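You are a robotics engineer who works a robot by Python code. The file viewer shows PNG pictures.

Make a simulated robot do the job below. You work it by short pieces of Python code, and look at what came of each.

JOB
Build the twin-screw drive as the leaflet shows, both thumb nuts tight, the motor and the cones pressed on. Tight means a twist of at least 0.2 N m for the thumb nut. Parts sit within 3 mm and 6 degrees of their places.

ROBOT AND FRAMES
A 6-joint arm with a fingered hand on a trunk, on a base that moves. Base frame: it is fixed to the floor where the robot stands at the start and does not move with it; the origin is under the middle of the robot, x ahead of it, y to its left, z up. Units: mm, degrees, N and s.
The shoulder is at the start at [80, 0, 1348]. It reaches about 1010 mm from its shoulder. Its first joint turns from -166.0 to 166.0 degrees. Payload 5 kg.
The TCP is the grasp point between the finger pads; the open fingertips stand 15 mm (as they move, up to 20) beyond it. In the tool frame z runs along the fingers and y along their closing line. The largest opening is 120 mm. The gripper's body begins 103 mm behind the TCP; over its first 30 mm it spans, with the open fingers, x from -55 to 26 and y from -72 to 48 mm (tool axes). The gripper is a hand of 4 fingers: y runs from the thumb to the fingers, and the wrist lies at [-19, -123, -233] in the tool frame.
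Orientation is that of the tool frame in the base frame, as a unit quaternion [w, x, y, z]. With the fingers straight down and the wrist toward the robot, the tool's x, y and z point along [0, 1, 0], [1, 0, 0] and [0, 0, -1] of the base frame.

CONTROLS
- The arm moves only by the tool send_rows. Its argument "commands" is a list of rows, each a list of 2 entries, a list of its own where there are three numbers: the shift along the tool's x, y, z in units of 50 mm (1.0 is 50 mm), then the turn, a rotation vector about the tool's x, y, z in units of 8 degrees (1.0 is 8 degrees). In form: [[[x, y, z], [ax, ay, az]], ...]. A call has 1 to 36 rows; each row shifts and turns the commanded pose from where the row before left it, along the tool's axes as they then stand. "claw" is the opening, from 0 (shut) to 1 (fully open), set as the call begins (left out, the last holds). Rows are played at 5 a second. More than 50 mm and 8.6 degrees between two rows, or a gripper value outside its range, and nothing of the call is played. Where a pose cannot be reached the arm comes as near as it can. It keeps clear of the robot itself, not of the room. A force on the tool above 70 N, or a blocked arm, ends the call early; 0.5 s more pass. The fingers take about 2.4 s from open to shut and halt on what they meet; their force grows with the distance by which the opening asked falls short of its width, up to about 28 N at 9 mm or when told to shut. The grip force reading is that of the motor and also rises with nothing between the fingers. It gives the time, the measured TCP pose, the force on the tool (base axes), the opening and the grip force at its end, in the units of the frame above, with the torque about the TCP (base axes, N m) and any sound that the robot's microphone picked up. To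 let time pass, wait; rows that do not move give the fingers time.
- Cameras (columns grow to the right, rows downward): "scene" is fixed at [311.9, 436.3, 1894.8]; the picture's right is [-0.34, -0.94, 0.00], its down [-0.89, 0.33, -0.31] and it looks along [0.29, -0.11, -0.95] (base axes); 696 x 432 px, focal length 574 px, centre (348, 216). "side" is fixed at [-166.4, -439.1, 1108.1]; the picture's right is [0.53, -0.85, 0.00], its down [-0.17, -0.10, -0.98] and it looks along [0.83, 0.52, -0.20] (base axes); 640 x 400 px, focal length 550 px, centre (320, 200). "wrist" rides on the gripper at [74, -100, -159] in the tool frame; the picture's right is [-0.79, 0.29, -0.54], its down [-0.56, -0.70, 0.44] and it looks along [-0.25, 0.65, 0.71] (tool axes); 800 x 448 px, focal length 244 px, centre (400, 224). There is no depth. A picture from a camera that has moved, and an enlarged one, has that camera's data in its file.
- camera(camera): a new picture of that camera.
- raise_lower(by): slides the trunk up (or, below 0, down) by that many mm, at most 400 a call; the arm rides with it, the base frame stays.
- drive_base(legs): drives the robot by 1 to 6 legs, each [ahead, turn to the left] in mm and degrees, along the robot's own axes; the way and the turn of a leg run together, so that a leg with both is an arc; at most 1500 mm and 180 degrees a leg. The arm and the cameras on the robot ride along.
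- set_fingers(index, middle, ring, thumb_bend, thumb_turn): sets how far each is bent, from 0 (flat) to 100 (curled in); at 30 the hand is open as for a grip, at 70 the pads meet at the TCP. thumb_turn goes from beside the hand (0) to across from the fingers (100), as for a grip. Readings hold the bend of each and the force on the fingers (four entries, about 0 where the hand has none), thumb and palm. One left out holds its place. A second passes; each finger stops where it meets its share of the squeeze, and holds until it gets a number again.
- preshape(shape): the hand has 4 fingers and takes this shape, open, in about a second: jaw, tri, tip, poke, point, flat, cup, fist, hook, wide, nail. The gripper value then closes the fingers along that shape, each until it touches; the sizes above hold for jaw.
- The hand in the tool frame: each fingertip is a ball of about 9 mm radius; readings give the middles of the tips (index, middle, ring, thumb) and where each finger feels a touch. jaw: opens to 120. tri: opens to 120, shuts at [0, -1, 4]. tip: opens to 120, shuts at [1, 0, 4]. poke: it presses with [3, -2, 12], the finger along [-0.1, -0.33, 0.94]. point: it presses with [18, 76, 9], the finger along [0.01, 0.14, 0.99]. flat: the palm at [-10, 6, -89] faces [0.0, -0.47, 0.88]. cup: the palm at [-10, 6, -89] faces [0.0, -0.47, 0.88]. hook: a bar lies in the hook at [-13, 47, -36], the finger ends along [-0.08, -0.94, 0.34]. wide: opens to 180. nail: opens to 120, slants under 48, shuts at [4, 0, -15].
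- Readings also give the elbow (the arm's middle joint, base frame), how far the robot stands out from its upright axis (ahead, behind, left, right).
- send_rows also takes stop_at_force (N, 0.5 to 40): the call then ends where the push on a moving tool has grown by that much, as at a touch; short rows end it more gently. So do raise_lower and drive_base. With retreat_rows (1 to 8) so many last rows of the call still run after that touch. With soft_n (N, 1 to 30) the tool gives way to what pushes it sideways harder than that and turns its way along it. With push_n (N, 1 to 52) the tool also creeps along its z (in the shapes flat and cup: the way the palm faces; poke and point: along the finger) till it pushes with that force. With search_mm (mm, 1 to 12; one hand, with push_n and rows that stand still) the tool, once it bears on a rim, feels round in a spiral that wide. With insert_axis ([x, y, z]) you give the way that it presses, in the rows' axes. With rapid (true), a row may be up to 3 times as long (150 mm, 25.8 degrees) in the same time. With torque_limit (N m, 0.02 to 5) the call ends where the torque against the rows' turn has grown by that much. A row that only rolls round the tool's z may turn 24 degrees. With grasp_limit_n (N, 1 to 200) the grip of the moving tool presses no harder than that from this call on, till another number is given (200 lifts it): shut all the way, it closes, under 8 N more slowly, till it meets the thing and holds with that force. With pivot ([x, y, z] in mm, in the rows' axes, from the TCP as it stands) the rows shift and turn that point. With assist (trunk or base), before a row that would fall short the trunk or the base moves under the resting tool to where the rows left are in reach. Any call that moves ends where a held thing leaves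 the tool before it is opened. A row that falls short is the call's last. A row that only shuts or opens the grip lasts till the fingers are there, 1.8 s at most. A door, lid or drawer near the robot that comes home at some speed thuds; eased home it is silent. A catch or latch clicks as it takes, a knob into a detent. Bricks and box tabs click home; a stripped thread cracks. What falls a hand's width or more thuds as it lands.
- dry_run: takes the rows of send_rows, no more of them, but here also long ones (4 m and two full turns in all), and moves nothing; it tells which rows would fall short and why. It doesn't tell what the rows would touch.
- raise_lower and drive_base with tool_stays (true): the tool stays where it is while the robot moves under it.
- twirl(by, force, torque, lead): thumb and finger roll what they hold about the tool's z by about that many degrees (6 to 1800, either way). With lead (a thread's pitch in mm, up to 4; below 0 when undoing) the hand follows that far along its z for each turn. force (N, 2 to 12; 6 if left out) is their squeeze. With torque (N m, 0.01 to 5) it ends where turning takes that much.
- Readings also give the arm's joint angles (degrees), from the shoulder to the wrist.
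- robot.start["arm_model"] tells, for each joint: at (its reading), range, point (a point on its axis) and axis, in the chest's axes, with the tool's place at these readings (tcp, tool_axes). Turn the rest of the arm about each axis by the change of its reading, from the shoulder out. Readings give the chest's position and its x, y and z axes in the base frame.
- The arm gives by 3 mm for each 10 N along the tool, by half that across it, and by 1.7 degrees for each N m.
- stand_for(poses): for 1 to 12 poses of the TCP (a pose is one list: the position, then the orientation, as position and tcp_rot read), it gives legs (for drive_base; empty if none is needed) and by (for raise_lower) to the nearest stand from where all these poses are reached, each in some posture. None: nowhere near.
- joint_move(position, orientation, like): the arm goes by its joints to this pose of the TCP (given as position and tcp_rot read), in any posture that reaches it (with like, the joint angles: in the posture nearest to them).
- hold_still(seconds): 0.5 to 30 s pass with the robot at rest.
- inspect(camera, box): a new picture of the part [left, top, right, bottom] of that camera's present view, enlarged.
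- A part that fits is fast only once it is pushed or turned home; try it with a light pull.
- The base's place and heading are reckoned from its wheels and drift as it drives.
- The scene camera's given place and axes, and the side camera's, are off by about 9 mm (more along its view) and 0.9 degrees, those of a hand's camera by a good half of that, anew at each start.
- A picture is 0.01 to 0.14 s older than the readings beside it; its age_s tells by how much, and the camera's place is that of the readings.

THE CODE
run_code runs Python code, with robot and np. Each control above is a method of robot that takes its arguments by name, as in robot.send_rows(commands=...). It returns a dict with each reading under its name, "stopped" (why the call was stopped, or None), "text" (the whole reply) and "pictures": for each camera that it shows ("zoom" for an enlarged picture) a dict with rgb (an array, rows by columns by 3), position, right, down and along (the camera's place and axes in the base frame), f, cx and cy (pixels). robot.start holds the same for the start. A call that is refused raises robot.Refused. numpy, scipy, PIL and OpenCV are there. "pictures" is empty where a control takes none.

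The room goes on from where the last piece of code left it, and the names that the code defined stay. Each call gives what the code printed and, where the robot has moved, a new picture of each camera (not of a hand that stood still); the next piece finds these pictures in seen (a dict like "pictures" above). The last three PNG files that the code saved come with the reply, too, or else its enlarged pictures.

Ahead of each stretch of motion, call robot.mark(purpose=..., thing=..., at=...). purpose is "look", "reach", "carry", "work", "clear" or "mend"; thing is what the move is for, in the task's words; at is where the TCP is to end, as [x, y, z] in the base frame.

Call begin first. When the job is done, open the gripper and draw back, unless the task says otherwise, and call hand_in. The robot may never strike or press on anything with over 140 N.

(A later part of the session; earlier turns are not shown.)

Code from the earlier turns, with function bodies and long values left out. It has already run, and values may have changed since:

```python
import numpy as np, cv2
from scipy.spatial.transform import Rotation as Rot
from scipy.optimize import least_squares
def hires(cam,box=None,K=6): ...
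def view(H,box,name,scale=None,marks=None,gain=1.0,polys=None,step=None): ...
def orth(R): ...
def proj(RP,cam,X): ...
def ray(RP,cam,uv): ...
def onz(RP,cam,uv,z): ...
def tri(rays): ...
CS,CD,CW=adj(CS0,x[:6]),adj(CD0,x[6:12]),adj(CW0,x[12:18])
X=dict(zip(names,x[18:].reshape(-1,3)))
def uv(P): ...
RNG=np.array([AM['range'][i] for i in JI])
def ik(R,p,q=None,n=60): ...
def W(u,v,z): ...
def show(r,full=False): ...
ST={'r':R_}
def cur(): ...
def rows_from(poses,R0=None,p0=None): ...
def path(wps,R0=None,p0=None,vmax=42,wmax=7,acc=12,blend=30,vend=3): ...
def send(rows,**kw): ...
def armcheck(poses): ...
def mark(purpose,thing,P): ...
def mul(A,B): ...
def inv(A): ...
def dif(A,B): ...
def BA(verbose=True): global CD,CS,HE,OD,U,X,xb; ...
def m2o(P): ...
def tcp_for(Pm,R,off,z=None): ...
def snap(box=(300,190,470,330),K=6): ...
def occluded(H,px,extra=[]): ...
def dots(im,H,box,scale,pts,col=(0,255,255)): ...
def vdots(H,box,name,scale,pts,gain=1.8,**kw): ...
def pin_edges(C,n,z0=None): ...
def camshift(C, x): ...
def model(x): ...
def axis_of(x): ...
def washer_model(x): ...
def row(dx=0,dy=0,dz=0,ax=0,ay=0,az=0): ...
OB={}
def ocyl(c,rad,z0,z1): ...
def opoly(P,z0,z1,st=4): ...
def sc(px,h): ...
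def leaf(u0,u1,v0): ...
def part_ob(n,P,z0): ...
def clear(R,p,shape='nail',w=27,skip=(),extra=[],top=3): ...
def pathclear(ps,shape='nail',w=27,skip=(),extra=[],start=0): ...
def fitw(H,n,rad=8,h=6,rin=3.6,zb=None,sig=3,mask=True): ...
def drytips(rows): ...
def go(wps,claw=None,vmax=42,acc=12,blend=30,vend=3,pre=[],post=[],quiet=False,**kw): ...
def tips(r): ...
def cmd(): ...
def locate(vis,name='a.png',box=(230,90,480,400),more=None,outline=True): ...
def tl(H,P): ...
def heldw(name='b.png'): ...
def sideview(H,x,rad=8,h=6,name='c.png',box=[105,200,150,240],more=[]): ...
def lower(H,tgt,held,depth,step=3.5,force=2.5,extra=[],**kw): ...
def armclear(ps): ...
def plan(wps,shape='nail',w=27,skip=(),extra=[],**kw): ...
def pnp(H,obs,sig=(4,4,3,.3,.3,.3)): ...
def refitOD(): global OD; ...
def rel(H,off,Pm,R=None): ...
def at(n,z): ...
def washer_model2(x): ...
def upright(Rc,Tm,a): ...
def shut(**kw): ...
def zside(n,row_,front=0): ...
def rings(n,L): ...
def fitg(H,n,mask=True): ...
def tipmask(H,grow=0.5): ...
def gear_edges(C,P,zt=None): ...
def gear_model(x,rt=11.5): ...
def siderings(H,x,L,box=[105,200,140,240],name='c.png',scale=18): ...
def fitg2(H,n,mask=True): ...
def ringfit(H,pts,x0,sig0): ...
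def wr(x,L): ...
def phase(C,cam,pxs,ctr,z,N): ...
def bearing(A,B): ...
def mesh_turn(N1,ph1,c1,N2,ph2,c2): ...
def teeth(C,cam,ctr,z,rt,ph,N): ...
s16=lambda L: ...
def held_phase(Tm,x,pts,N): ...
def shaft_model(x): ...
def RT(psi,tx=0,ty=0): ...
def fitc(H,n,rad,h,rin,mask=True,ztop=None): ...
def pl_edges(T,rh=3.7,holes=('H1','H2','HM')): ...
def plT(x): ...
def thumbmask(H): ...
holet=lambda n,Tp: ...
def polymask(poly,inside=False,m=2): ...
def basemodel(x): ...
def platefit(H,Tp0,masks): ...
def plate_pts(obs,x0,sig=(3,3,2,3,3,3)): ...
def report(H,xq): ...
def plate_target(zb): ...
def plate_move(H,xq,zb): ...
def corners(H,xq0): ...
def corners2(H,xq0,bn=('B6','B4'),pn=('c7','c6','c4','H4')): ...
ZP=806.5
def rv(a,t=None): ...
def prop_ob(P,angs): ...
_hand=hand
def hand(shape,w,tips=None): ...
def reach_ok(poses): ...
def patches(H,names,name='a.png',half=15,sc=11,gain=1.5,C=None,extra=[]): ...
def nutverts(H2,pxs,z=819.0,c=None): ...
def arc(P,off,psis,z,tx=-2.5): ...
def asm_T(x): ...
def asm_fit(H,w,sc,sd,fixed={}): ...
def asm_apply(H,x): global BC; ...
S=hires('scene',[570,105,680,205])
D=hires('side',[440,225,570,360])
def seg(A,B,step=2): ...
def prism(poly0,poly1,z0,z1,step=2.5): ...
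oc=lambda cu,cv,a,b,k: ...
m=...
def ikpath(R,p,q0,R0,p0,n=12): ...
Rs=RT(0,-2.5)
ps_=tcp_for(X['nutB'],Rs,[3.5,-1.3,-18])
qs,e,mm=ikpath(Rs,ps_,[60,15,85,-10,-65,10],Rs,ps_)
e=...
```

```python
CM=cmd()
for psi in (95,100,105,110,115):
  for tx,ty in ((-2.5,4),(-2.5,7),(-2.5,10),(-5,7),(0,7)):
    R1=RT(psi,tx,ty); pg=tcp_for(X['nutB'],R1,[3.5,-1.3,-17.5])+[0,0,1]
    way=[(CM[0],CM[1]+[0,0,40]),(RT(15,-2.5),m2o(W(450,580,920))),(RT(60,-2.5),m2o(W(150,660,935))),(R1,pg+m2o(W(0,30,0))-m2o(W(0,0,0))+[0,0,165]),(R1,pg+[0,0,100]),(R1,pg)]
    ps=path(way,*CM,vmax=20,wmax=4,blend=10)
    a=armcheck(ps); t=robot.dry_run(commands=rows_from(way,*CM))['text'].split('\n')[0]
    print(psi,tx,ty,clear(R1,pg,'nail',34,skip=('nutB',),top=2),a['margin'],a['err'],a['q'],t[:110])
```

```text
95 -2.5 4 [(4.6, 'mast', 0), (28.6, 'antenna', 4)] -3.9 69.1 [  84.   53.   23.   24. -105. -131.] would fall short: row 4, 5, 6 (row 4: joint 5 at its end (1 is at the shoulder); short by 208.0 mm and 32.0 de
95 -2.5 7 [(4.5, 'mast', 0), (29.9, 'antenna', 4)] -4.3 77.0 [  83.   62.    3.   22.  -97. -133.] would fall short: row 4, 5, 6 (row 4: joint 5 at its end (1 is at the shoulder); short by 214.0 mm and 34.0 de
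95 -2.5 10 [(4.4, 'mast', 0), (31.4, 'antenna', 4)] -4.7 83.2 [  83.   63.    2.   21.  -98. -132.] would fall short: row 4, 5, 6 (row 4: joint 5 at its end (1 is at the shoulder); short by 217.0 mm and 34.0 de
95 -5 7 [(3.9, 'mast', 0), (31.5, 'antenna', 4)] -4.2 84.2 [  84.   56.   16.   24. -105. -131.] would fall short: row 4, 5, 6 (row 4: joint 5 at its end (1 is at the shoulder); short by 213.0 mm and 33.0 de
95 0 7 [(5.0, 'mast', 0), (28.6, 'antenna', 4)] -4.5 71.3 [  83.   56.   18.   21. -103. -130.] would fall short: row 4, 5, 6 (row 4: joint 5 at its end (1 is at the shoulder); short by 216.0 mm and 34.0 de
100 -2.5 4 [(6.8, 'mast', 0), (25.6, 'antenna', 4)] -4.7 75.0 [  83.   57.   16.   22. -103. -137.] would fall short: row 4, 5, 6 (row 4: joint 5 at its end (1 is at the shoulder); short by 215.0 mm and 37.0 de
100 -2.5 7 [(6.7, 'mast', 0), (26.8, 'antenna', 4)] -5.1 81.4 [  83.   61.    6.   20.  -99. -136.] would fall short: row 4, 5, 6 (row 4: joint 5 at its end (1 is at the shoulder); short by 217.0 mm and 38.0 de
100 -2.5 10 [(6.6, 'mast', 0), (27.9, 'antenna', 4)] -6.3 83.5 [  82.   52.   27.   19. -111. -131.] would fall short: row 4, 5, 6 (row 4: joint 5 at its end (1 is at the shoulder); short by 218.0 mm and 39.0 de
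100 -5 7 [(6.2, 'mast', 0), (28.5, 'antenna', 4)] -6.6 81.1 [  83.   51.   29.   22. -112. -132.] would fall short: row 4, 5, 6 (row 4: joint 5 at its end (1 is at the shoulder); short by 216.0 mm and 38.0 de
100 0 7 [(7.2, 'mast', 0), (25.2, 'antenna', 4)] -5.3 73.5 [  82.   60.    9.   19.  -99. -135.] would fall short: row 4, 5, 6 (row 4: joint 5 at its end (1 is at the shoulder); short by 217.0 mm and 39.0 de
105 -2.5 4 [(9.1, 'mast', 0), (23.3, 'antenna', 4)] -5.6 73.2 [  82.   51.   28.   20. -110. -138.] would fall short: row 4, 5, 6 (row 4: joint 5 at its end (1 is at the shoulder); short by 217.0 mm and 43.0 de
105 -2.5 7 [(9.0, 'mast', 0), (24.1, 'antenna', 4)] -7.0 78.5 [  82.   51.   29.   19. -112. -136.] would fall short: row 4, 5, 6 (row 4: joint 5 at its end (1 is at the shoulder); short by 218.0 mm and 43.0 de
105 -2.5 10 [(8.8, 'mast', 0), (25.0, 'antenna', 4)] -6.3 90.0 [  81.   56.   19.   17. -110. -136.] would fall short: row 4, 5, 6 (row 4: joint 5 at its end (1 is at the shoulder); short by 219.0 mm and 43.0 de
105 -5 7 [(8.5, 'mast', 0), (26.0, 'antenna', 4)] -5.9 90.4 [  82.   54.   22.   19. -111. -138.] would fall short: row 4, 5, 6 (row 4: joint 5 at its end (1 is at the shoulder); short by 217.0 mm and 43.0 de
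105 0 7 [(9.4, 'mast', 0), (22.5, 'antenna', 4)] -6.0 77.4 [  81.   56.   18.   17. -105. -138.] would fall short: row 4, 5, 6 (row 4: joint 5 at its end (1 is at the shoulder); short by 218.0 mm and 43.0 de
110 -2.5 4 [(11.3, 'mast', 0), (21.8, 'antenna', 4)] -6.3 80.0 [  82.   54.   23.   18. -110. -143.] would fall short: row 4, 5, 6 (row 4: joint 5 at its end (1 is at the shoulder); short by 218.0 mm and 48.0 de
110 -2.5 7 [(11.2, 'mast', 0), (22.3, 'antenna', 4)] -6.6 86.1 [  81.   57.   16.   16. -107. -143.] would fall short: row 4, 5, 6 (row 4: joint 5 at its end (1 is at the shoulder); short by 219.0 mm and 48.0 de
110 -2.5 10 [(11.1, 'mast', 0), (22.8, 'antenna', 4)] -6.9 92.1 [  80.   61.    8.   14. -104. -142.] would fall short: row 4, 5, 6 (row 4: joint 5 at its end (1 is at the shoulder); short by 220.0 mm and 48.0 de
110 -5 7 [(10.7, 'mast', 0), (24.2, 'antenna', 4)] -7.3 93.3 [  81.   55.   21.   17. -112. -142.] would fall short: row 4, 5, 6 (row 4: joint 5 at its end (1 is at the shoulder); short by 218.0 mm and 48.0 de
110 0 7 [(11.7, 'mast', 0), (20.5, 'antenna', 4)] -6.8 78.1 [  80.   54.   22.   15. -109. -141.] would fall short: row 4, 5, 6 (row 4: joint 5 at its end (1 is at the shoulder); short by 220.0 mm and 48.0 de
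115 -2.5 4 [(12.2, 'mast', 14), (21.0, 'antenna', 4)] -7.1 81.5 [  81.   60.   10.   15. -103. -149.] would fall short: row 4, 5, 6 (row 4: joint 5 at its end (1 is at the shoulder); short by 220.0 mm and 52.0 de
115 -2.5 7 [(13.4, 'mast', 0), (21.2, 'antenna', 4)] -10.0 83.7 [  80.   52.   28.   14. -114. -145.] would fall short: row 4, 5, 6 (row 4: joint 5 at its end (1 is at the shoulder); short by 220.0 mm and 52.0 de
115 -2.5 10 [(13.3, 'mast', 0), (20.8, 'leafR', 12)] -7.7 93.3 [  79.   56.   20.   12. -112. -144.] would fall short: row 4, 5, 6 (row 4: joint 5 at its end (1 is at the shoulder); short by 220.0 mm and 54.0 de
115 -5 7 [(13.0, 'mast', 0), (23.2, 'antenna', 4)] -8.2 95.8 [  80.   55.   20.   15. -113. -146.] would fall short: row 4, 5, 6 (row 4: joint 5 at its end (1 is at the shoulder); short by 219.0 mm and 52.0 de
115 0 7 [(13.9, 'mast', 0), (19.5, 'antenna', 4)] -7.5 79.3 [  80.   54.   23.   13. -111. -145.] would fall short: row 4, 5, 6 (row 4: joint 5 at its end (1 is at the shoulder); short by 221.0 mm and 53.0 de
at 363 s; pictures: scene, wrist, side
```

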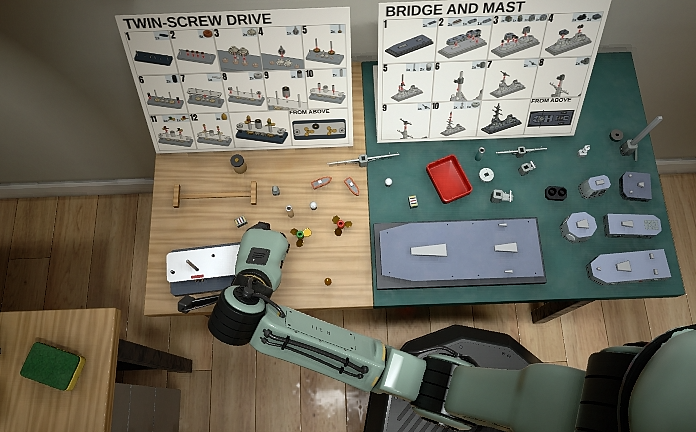

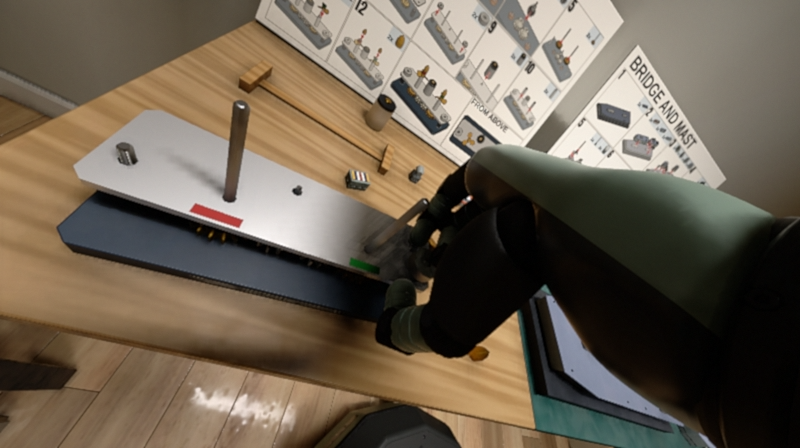

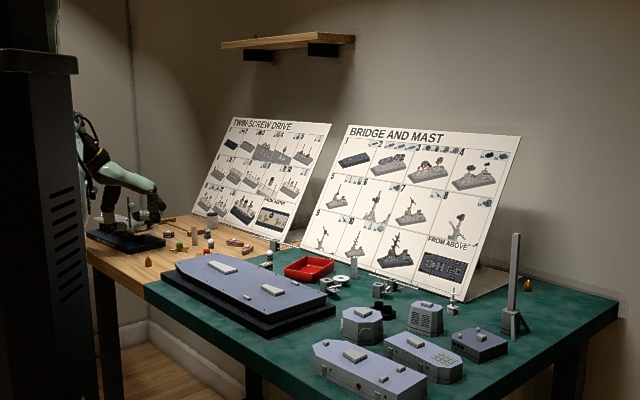

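```python
def hand(shape,w,tips=None):
    if shape!='nail': return _hand(shape,w)
    h=w/2+9.5
    ti=np.array([3.5,h,-14.3]); tt=np.array([3,-h,-16.2]); ip=tt+[0,-27,-4]; dip=ti+[0,19,-9]
    c=[(tt,ip,10.3),(ip,[2,-50,-64],12),([2,-50,-64],[0,-48,-120],17),(ti,dip,9.7),(dip,[5,max(48,dip[1]+10),-52],11),([5,50,-52],[5,35,-105],11.5)]
    c+=[([-11,6,-37],[-11,39,-40],11),([-11.5,-4,-55],[-11,6,-37],10.5),([-11,39,-40],[-13,35,-100],11.5),([-34,3,-46],[-34,36,-44],11.5),([-34,-7.5,-66],[-34,3,-46],10.5),([-34,36,-44],[-36,30,-100],12)]
    return [(np.array(a,float),np.array(b,float),r_) for a,b,r_ in c]+_hand(shape,w)[12:]
for psi in (-25,-30,-35,-40,-45):
    out=[]
    for ty in (-20,-24,-28,-32,-36):
        R1=RT(psi,-1,ty); pg=tcp_for(X['nutB']-[0,0,3.5],R1,[3.3,-0.5,-15.3])
        c=clear(R1,pg,'nail',33,skip=('nutB',),top=2); out.append((ty,c[0],c[1]))
    print(psi,*out,sep='\n   ')
```

```text
-25
   (-20, (0.2, 'mast', 12), (22.5, 'antenna', 2))
   (-24, (3.9, 'mast', 10), (19.2, 'antenna', 2))
   (-28, (5.7, 'mast', 0), (15.8, 'antenna', 2))
   (-32, (5.7, 'mast', 0), (12.2, 'antenna', 2))
   (-36, (5.8, 'mast', 0), (8.7, 'antenna', 2))
-30
   (-20, (0.5, 'mast', 10), (19.5, 'antenna', 2))
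   (-24, (3.5, 'mast', 10), (16.5, 'antenna', 2))
   (-28, (6.7, 'mast', 10), (13.5, 'antenna', 2))
   (-32, (7.7, 'mast', 0), (10.5, 'antenna', 2))
   (-36, (7.8, 'antenna', 2), (7.8, 'mast', 0))
-35
   (-20, (-0.1, 'mast', 10), (16.8, 'antenna', 2))
   (-24, (3.3, 'mast', 10), (14.3, 'antenna', 2))
   (-28, (6.4, 'mast', 10), (11.9, 'antenna', 2))
   (-32, (8.9, 'mast', 9), (9.8, 'antenna', 2))
   (-36, (7.9, 'antenna', 2), (9.7, 'mast', 0))
-40
   (-20, (-0.4, 'mast', 10), (14.9, 'antenna', 2))
   (-24, (2.8, 'mast', 10), (13.0, 'antenna', 2))
   (-28, (5.6, 'mast', 9), (11.3, 'antenna', 2))
   (-32, (7.6, 'mast', 9), (9.9, 'antenna', 2))
   (-36, (8.7, 'antenna', 2), (9.7, 'mast', 9))
-45
   (-20, (-0.9, 'mast', 10), (14.0, 'antenna', 2))
   (-24, (2.1, 'mast', 9), (12.7, 'antenna', 2))
   (-28, (4.2, 'mast', 9), (11.7, 'antenna', 2))
   (-32, (6.5, 'mast', 9), (10.8, 'antenna', 2))
   (-36, (2.6, 'leafR', 17), (8.8, 'mast', 9))
at 363 s; pictures: none, as the robot has not moved
```

```python
R0,p0=CM
RB=RT(-34,-1,-31); pgB=tcp_for(X['nutB']-[0,0,3.5],RB,[3.3,-0.5,-15.3])
exB=RT(-34)[:,0]
pa=pgB+exB*6+[0,0,32]
wps=[(R0,p0+[0,0,45],30),(RT(-15,-2,-8),m2o(W(440,560,880)),90),(RT(-30,-1,-24),m2o(W(90,675,872)),60),(RB,pgB+exB*16+[0,0,85],30),(RB,pa)]
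ps=plan(wps,'nail',34,skip=('nutA','plate2'))
print(robot.dry_run(commands=rows_from(ps,R0,p0))['text'].split('\n')[0])
print(pathclear([(RB,pgB)],'nail',33,skip=('nutB',),start=-1))
```

```text
plan 25 {'margin': np.float64(10.2), 'elbow_z': 945, 'err': np.float64(0.0), 'q': array([ 66.,  21.,  78., -37., -68.,   9.])} 
  [(12.1, 'mast', 9, [-80.0, 702.0, 791.0]), (14.3, 'postR', 3, [666.0, 444.0, 813.0]), (19.6, 'leafR', 4, [8.0, 691.0, 858.0]), (21.9, 'nutB', 0, [-80.0, 702.0, 791.0])] 
  arm (101.3, 'b3', [-80.0, 702.0, 791.0])
every row is in reach
[(8.6, 'mast', 10, [-85.0, 698.0, 759.0]), (10.4, 'antenna', 2, [-85.0, 698.0, 759.0]), (23.8, 'leafR', 14, [-85.0, 698.0, 759.0]), (39.9, 'b2', 1, [-85.0, 698.0, 759.0])]
at 363 s; pictures: scene, wrist, side
```

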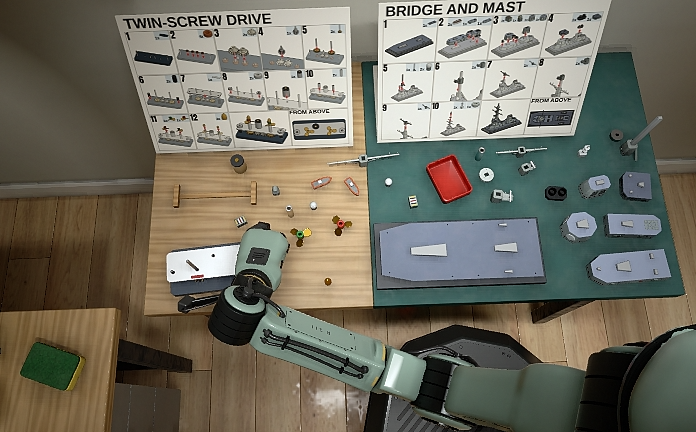

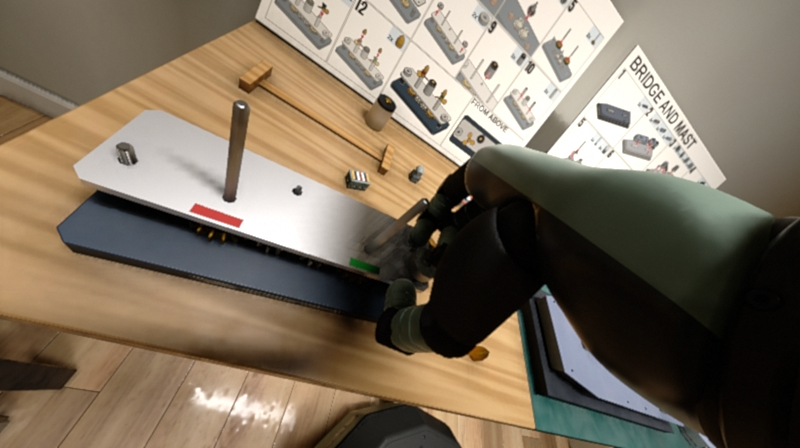

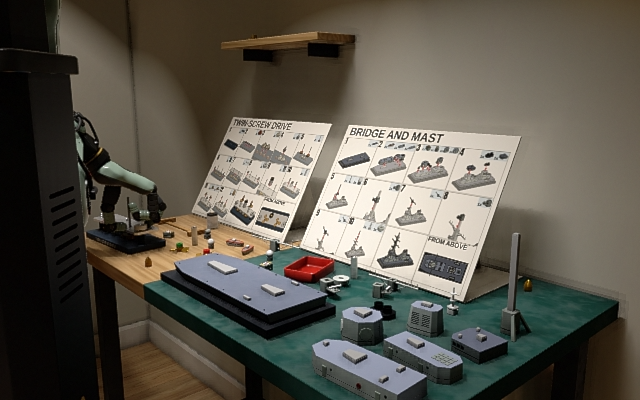

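```python
pa=pgB+exB*13+[0,0,45]
wps=[(R0,p0+[0,0,55],30),(RT(-15,-2,-8),m2o(W(440,560,885)),90),(RT(-30,-1,-24),m2o(W(90,665,875)),60),(RB,pgB+exB*20+[0,0,92],30),(RB,pa)]
ps=plan(wps,'nail',34,skip=('plate2',))
mark('reach','thumb nut',pgB)
r=go(wps); tips(r)
H=snap((290,170,470,360),K=6); view(H,[290,170,470,360],'a.png',5,gain=1.8,marks=[proj(H['C'],'wrist',X['nutB'])])
D=hires('side',[420,215,570,360]); view(D,[420,215,570,360],'c.png',6.5,gain=1.8)
```

```text
plan 25 {'margin': np.float64(9.1), 'elbow_z': 945, 'err': np.float64(0.0), 'q': array([ 65.,  22.,  79., -37., -70.,   8.])} 
  [(4.0, 'nutA', 3, [666.0, 444.0, 813.0]), (14.3, 'postR', 3, [666.0, 444.0, 813.0]), (17.1, 'mast', 9, [-74.0, 706.0, 804.0]), (21.8, 'antenna', 1, [-74.0, 706.0, 804.0])] 
  arm (105.9, 'b3', [-74.0, 706.0, 804.0])
t 368.9 uvz [-74.95 706.91 804.1 ] F [0.3, 0.3, 1.1] M [0.0, 0.02, 0.02] w 35.4 gf 0.0 stopped None
  rows 25 err [ 1.08 -1.18 -0.36] [-0.04  0.08  0.27] {'margin': np.float64(9.1), 'elbow_z': 945, 'err': np.float64(0.0), 'q': array([ 65.,  22.,  79., -37., -70.,   8.])}
  tips [3.3, 26.1, -14.6] [3.3, -26.7, -16.4] touch None ff [0.0, 0.0, 0.1, 0.0, 0.0, 0.0]
at 369 s; pictures: scene, wrist, side, a.png, c.png
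```

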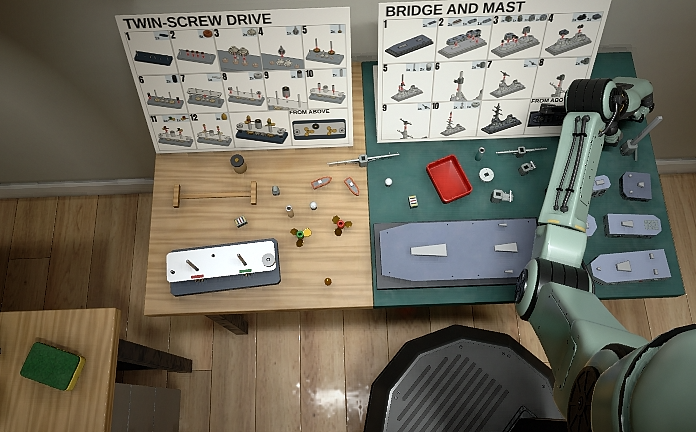

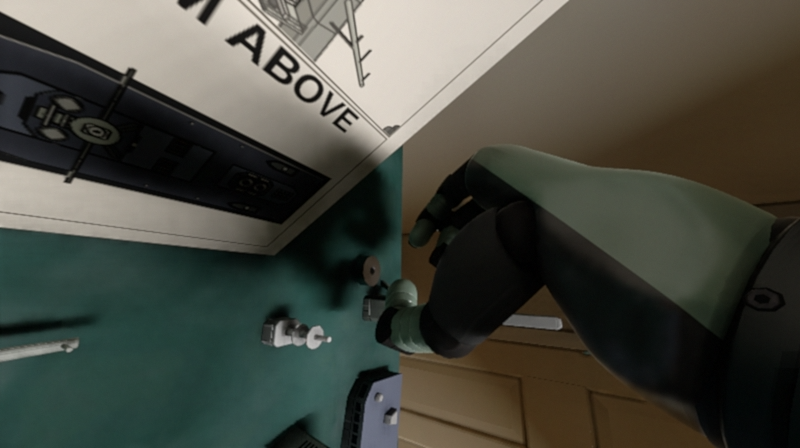

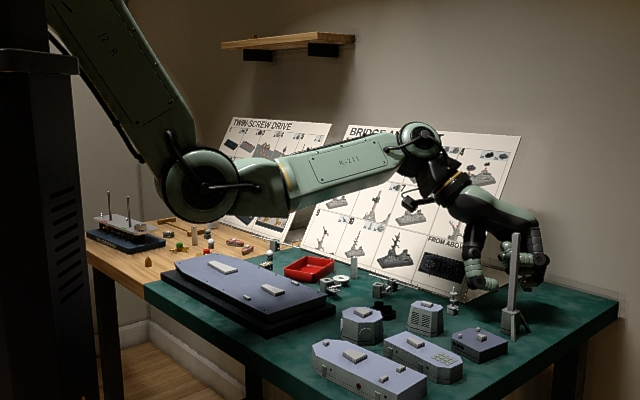

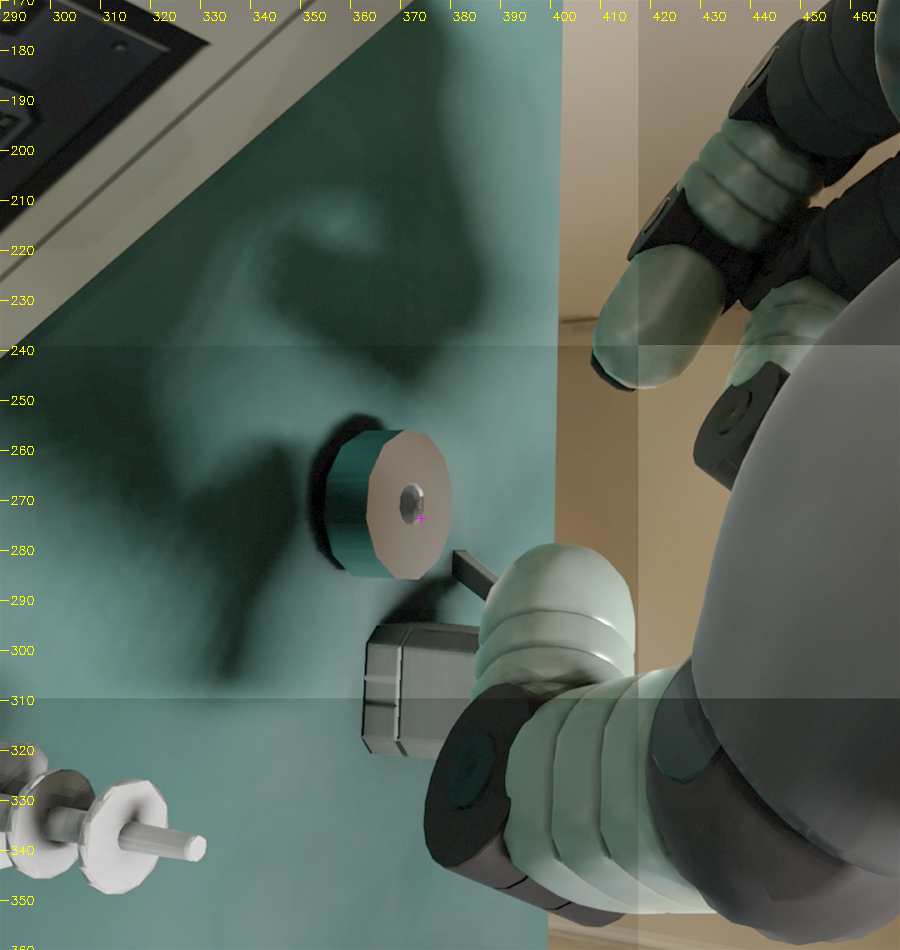

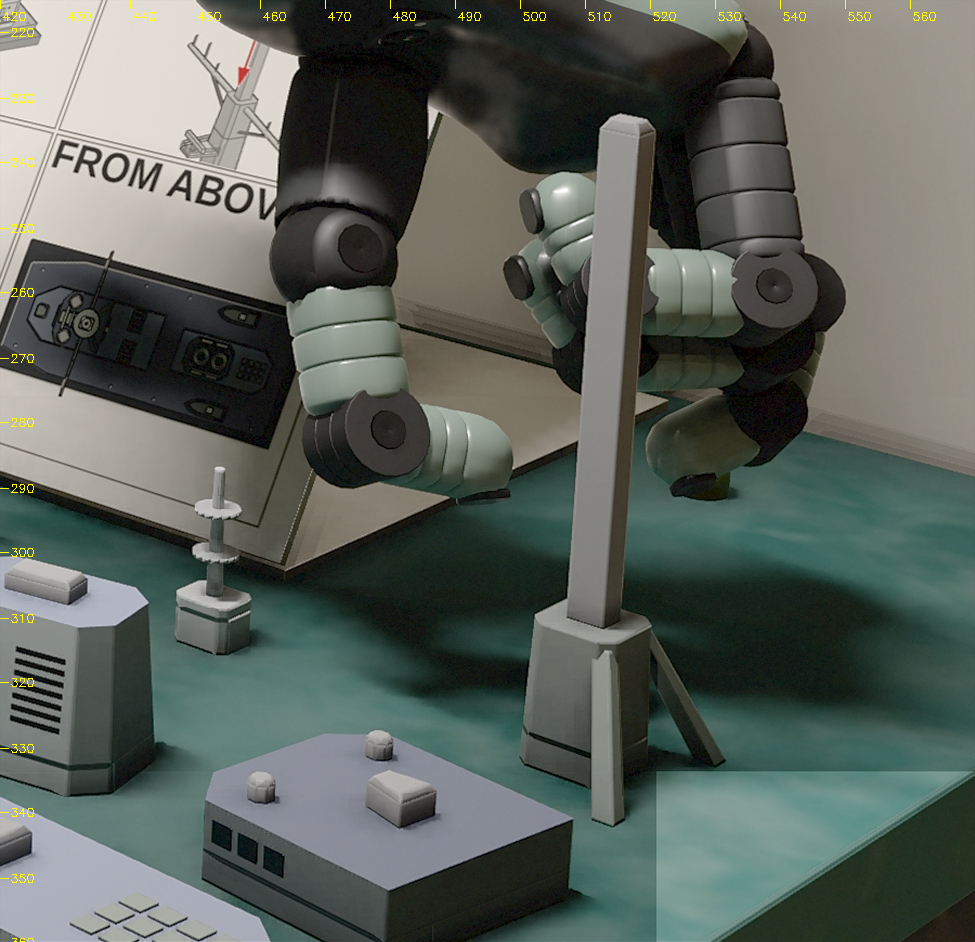

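```python
X['ant']=tri([ray(CS,'scene',(588.8,145.7)),ray(CD,'side',(453.7,287.2))]); X['nB']=onz(CS,'scene',(617.1,134.7),773.2)
X['mp1']=onz(CS,'scene',(619.4,147.5),760.6); X['mp2']=onz(CS,'scene',(620.5,153.5),760.6)
print(uv(X['ant']),uv(X['nB']))
obs={'ant':(329.0,339.6),'nB':(372.3,270.6),'mp1':(362.8,298.5),'mp2':(362.0,317.3)}
tp=np.array(H['r']['fingertips'])
def res(x):
    C=camshift(H['C'],x); T=mul(C,inv(HE))
    return np.r_[((proj(C,'wrist',np.array([X[n] for n in obs]))-np.array(list(obs.values())))/0.5).ravel(),((proj(CD,'side',T[1]+tp[[3,0]]@T[0].T)-[[492.6,284.6],[525.5,284.8]])/0.6).ravel(),x/np.array([4,4,2,.3,.3,.3])]
s=least_squares(res,np.zeros(6)); print(s.x,s.fun.round(1))
H['C2']=camshift(H['C'],s.x); H['Tm']=mul(H['C2'],inv(HE)); H['cmd']=cmd()
print('cmd-true',dif(mul(OD,H['cmd']),H['Tm']),'lag',cur()[1]-H['cmd'][1]); print(tl(H,X['nB']))
HH=dict(H); HH['C']=H['C2']
Pv=[onz(H['C2'],'wrist',p,773.2) for p in [(371.3,255.9),(375.8,256.8),(379.2,261.5),(380.4,268.5),(363.2,272.5),(365,280.6),(368.7,285.3),(373,285.7),(364,264.3),(367,258.5)]]
c=onz(H['C2'],'wrist',(372.3,270.6),773.2); print([np.linalg.norm(p-c).round(1) for p in Pv],[round(np.degrees(np.arctan2(*((p-c)@OD[0]@RT(-34))[1::-1]))%30) for p in Pv])
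```

```text
[  6.65 666.53 804.17] [-71.75 703.97 773.2 ]
[-1.62 -0.11  1.23 -0.06 -0.03  0.26] [-0.1  0.3 -0.8  1.7  0.6  1.3  0.3 -3.3 -0.1  1.6  0.3 -0.8 -0.4 -0.   0.6 -0.2 -0.1  0.9]
cmd-true [-1.19  0.09 -0.14 -0.3  -0.09 -0.42] lag [ 1.66 -1.08  0.47]
[15.32 -0.43 27.15]
[np.float64(12.9), np.float64(13.3), np.float64(13.5), np.float64(13.0), np.float64(13.1), np.float64(13.1), np.float64(13.2), np.float64(13.0), np.float64(13.2), np.float64(13.0)] [15, 16, 16, 15, 17, 15, 15, 17, 17, 15]
at 369 s; pictures: scene, wrist, side
```

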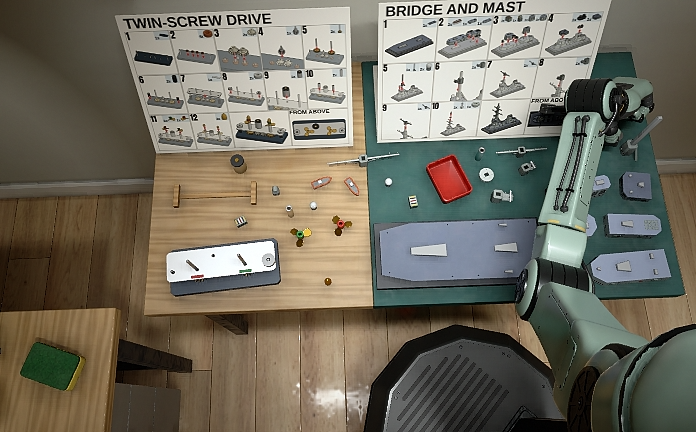

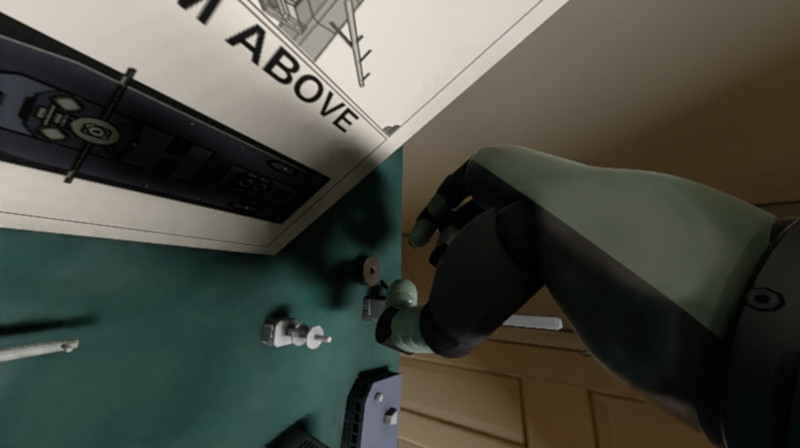

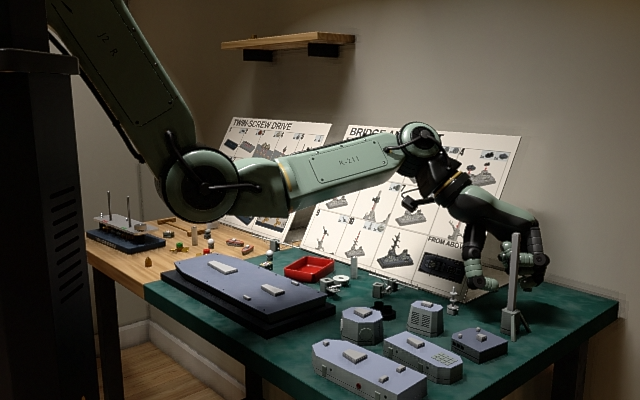

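```python
offB=[3.3,-0.5,-15.4]; PB=X['nB']-[0,0,2.6]
pg=rel(H,offB,PB)+(cur()[1]-H['cmd'][1])*0.5
print(pg-pgB, clear(RB,pg,'nail',34,skip=('nutB',)))
r=go([(RB,pg+[0,0,24]+exB*2,10),(RB,pg+[0,0,10])],acc=5,vmax=12,vend=2); tips(r)
H=snap((330,210,450,330),K=6); view(H,[330,210,450,330],'a.png',7,gain=1.8,marks=[proj(H['C'],'wrist',X['nB'])])
D=hires('side',[440,225,570,360]); view(D,[440,225,570,360],'c.png',7,gain=1.8)
```

```text
[ 1.9  -0.54 -0.84] [(9.8, 'mast', 0), (10.8, 'antenna', 2), (22.3, 'leafR', 14)]
t 370.5 uvz [-85.99 699.78 768.6 ] F [-0.5, -0.5, 0.3] M [0.02, 0.01, -0.02] w 35.4 gf 0.1 stopped None
  rows 6 err [-0.77 -0.93 -0.02] [0.04 0.1  0.14] {'margin': np.float64(45.6), 'elbow_z': 984, 'err': np.float64(0.0), 'q': array([ 66.,  21.,  74., -38., -65.,  11.])}
  tips [3.3, 26.1, -14.6] [3.3, -26.7, -16.4] touch None ff [0.0, 0.0, 0.1, 0.0, 0.0, 0.0]
at 371 s; pictures: scene, wrist, side, a.png, c.png
```

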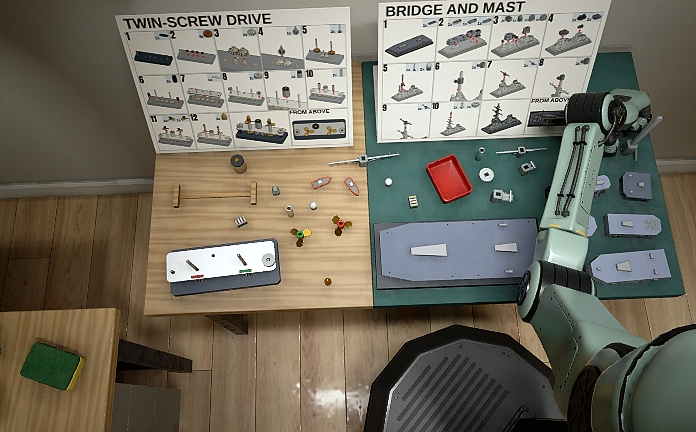

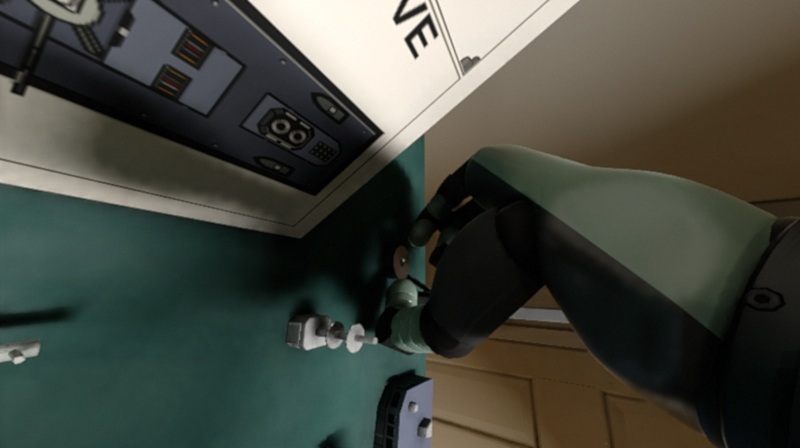

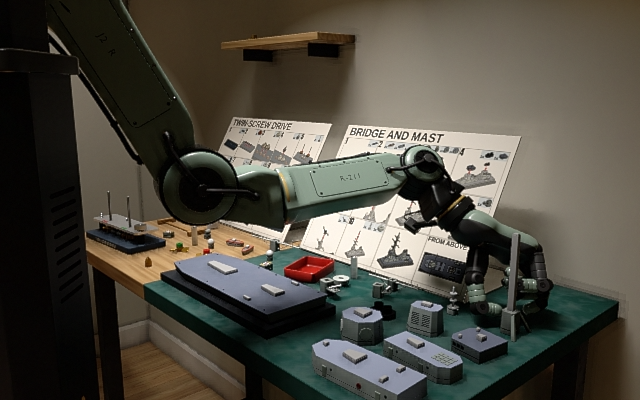

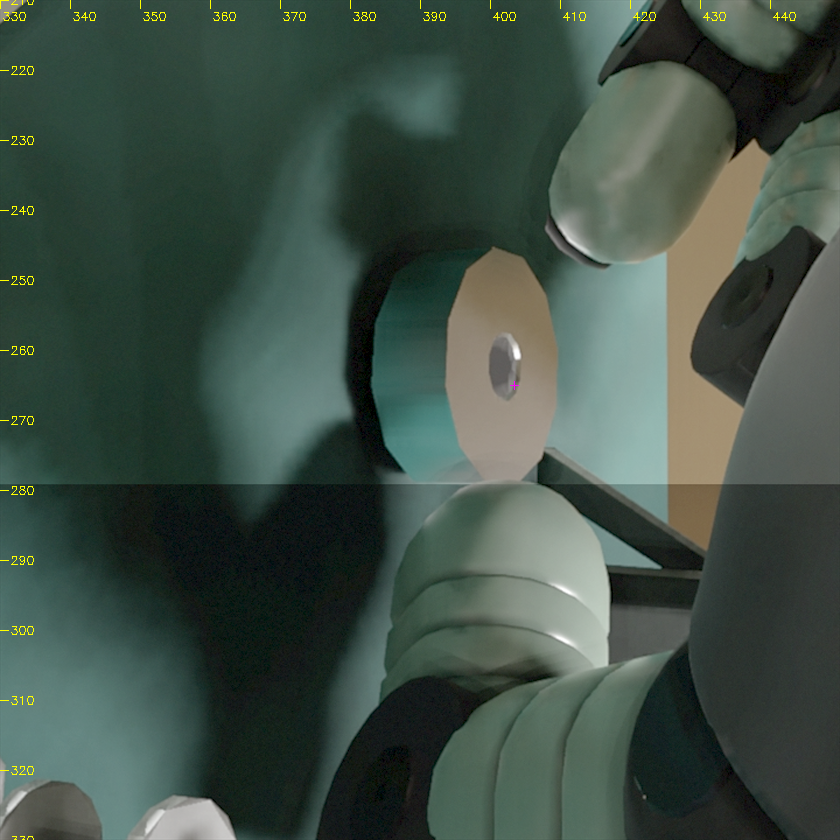

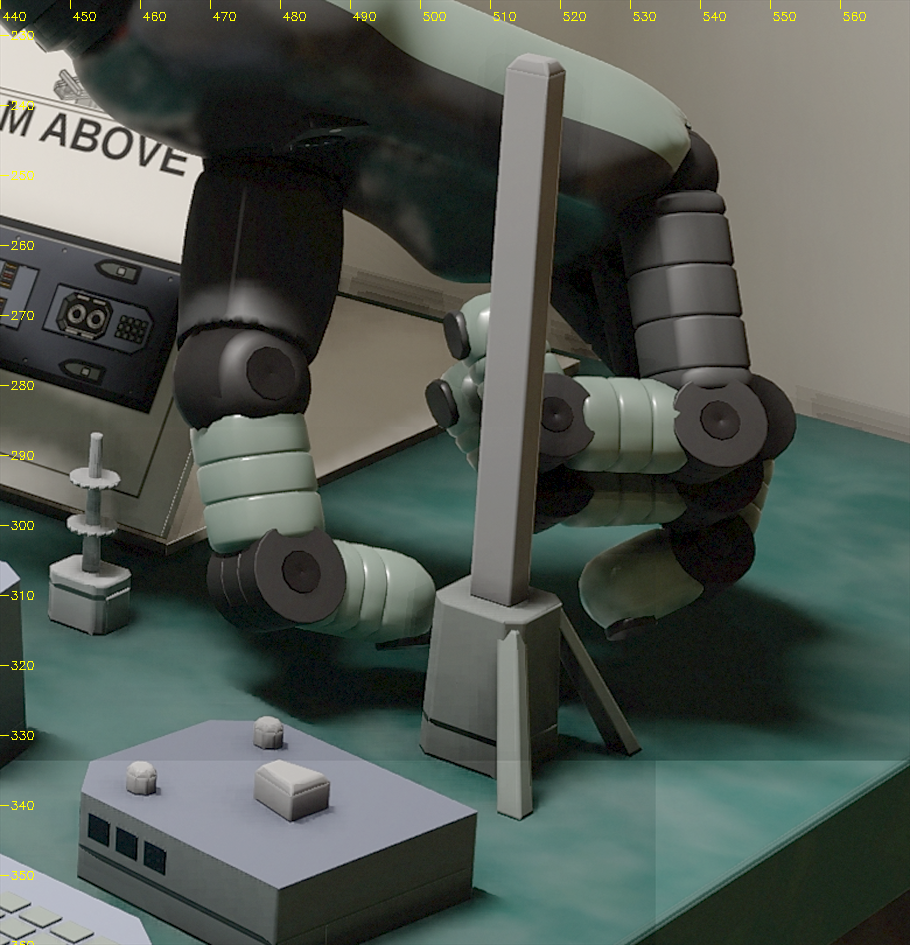

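```python
H3=snap((355,325,395,355),K=6); view(H3,[355,325,395,355],'b.png',14,gain=1.8)
obs={'nB':(402.0,262.4)}
def res(x):
    C=camshift(H['C'],x); T=mul(C,inv(HE))
    return np.r_[((proj(C,'wrist',np.array([X[n] for n in obs]))-np.array(list(obs.values())))/0.3).ravel(),((proj(CD,'side',T[1]+tp[[3,0]]@T[0].T)-[[495.8,309.6],[529.2,309.2]])/0.6).ravel(),(x-s.x)/np.array([1,1,1,.2,.2,.2])]
s2=least_squares(res,np.zeros(6)); print(s2.x,s2.fun.round(1))
H['C2']=camshift(H['C'],s2.x); H['Tm']=mul(H['C2'],inv(HE)); H['cmd']=cmd(); print(proj(H['C2'],'wrist',X['ant']))
print('cmd-true',dif(mul(OD,H['cmd']),H['Tm']),'lag',cur()[1]-H['cmd'][1]); 
pc=H['Tm'][1]+H['Tm'][0]@offB; print('nut - pinch, level axes',(PB-pc)@OD[0]@RT(-34))
print([np.linalg.norm(onz(H['C2'],'wrist',p,773.2)-X['nB']).round(1) for p in [(400.6,245.3),(404.3,246.6),(407.8,252.3),(409.6,260.6),(393.6,264.0),(395.4,273.0),(394.1,255.0),(396.8,248.3)]])
```

```text
[-2.03 -0.21  1.07 -0.03 -0.    0.25] [-0.7  0.5 -1.   2.  -1.2  0.3 -0.4 -0.1 -0.2  0.2  0.1 -0.1]
[375.1  339.87]
cmd-true [-1.97 -1.45  1.27 -0.17 -0.03 -0.38] lag [-1.43 -0.98 -0.53]
nut - pinch, level axes [0.55 0.17 9.92]
[np.float64(13.4), np.float64(13.5), np.float64(13.5), np.float64(13.6), np.float64(12.6), np.float64(12.6), np.float64(12.9), np.float64(13.0)]
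at 371 s; pictures: scene, wrist, side, b.png
```

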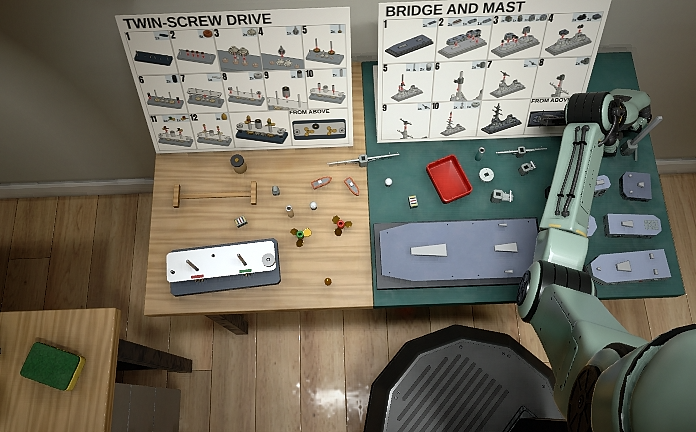

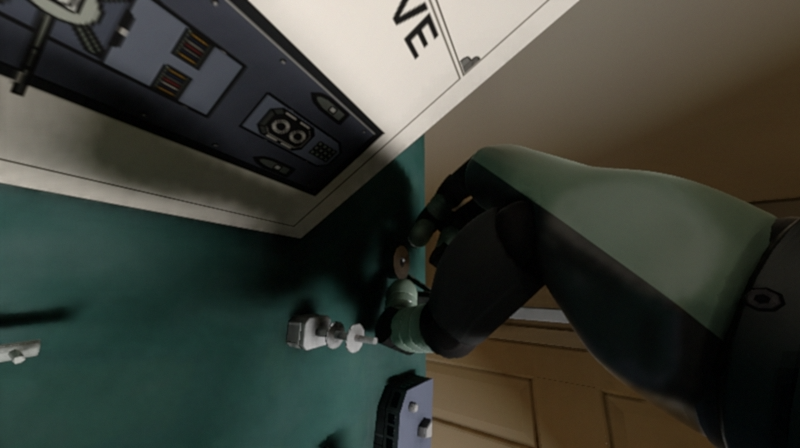

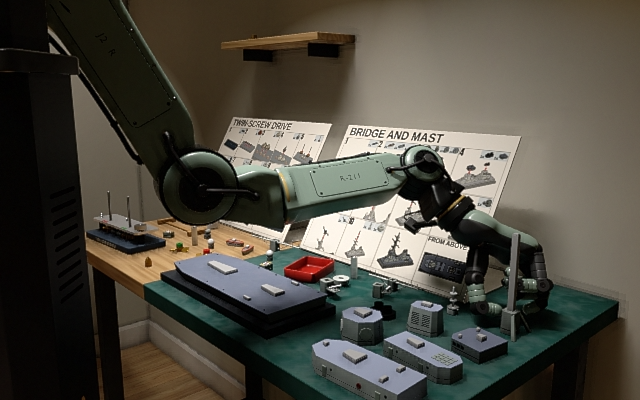

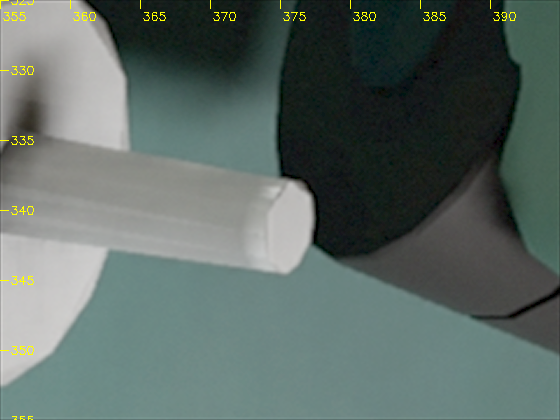

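```python
dnB=H['Tm'][0].T@np.array([0,0,-1.])
r=send([row(*(dnB*2.5))]*3+[row(*(dnB*1.2))]*3,stop_at_force=2); show(r); tips(r); print(cur()[1]-cmd()[1])
H2=snap((360,210,450,310),K=6); view(H2,[360,210,450,310],'a.png',8,gain=1.8,marks=[proj(HE,'wrist',np.array(offB)-dnB*2.6)])
D=hires('side',[460,285,560,345]); view(D,[460,285,560,345],'c.png',10,gain=1.8)
```

```text
t 371.9 uvz [-85.16 699.73 759.1 ] F [-0.1, 0.4, 0.5] M [-0.01, -0.04, -0.01] w 35.8 gf 0.1 stopped None
  tips [3.3, 26.1, -14.6] [3.3, -26.7, -16.4] touch [[8.3, 20.7, -5.8], -, -, [10.0, -20.4, -8.3]] ff [1.0, 0.1, 0.0, 0.1, 0.9, 0.0]
[-1.21 -0.19  0.72]
at 372 s; pictures: scene, wrist, side, a.png, c.png
```

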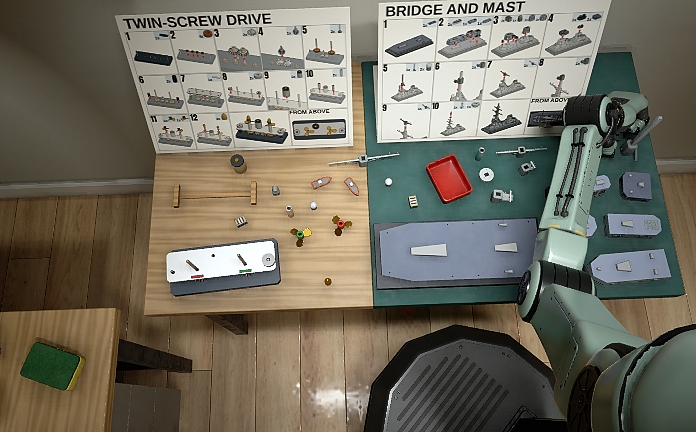

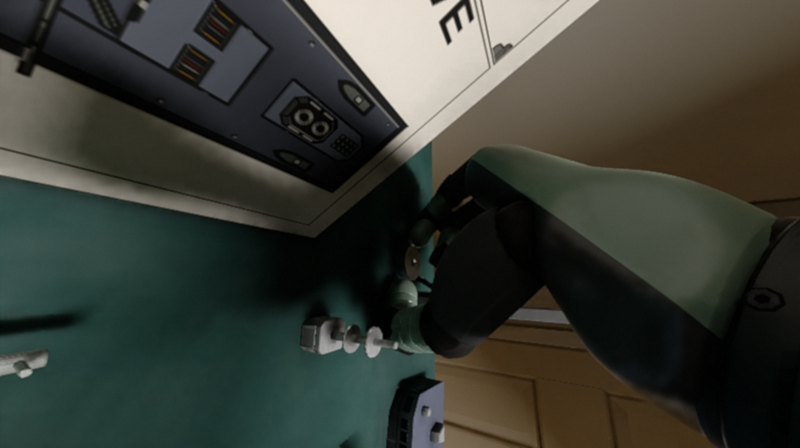

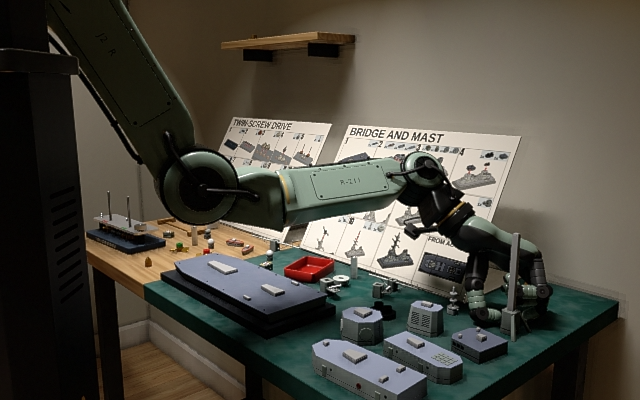

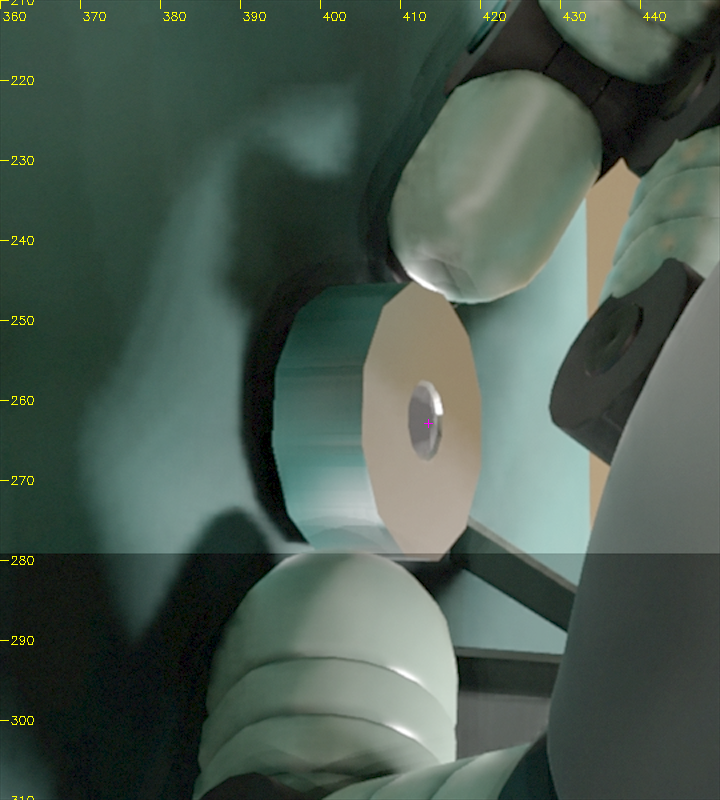

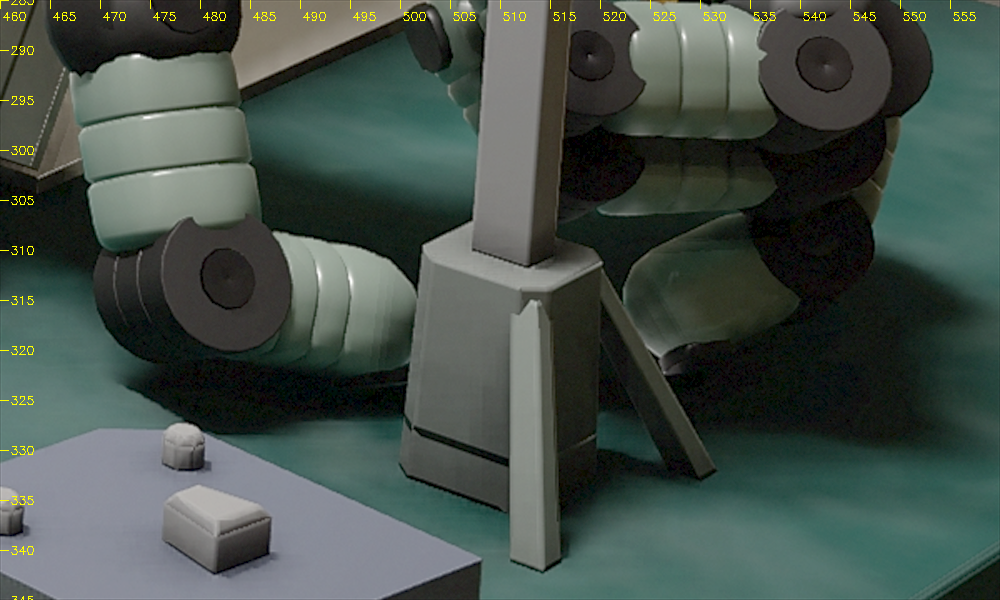

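```python
r=shut(grasp_limit_n=7)
H2=snap((360,210,450,310),K=6); view(H2,[360,210,450,310],'a.png',8,gain=1.8,marks=[proj(HE,'wrist',np.array(offB)-dnB*2.6)])
```

```text
t 373.3 uvz [-85.13 699.83 758.8 ] F [0.0, -1.2, 2.4] M [0.01, -0.06, -0.01] w 22.2 gf 6.7 stopped None
  tips [4.5, 19.3, -15.0] [3.0, -20.8, -17.1] touch [[6.5, 12.2, -12.1], -, -, [3.4, -12.6, -16.7]] ff [7.0, 0.1, 0.0, 0.0, 4.3, 0.0]
at 373 s; pictures: scene, wrist, side, a.png
```

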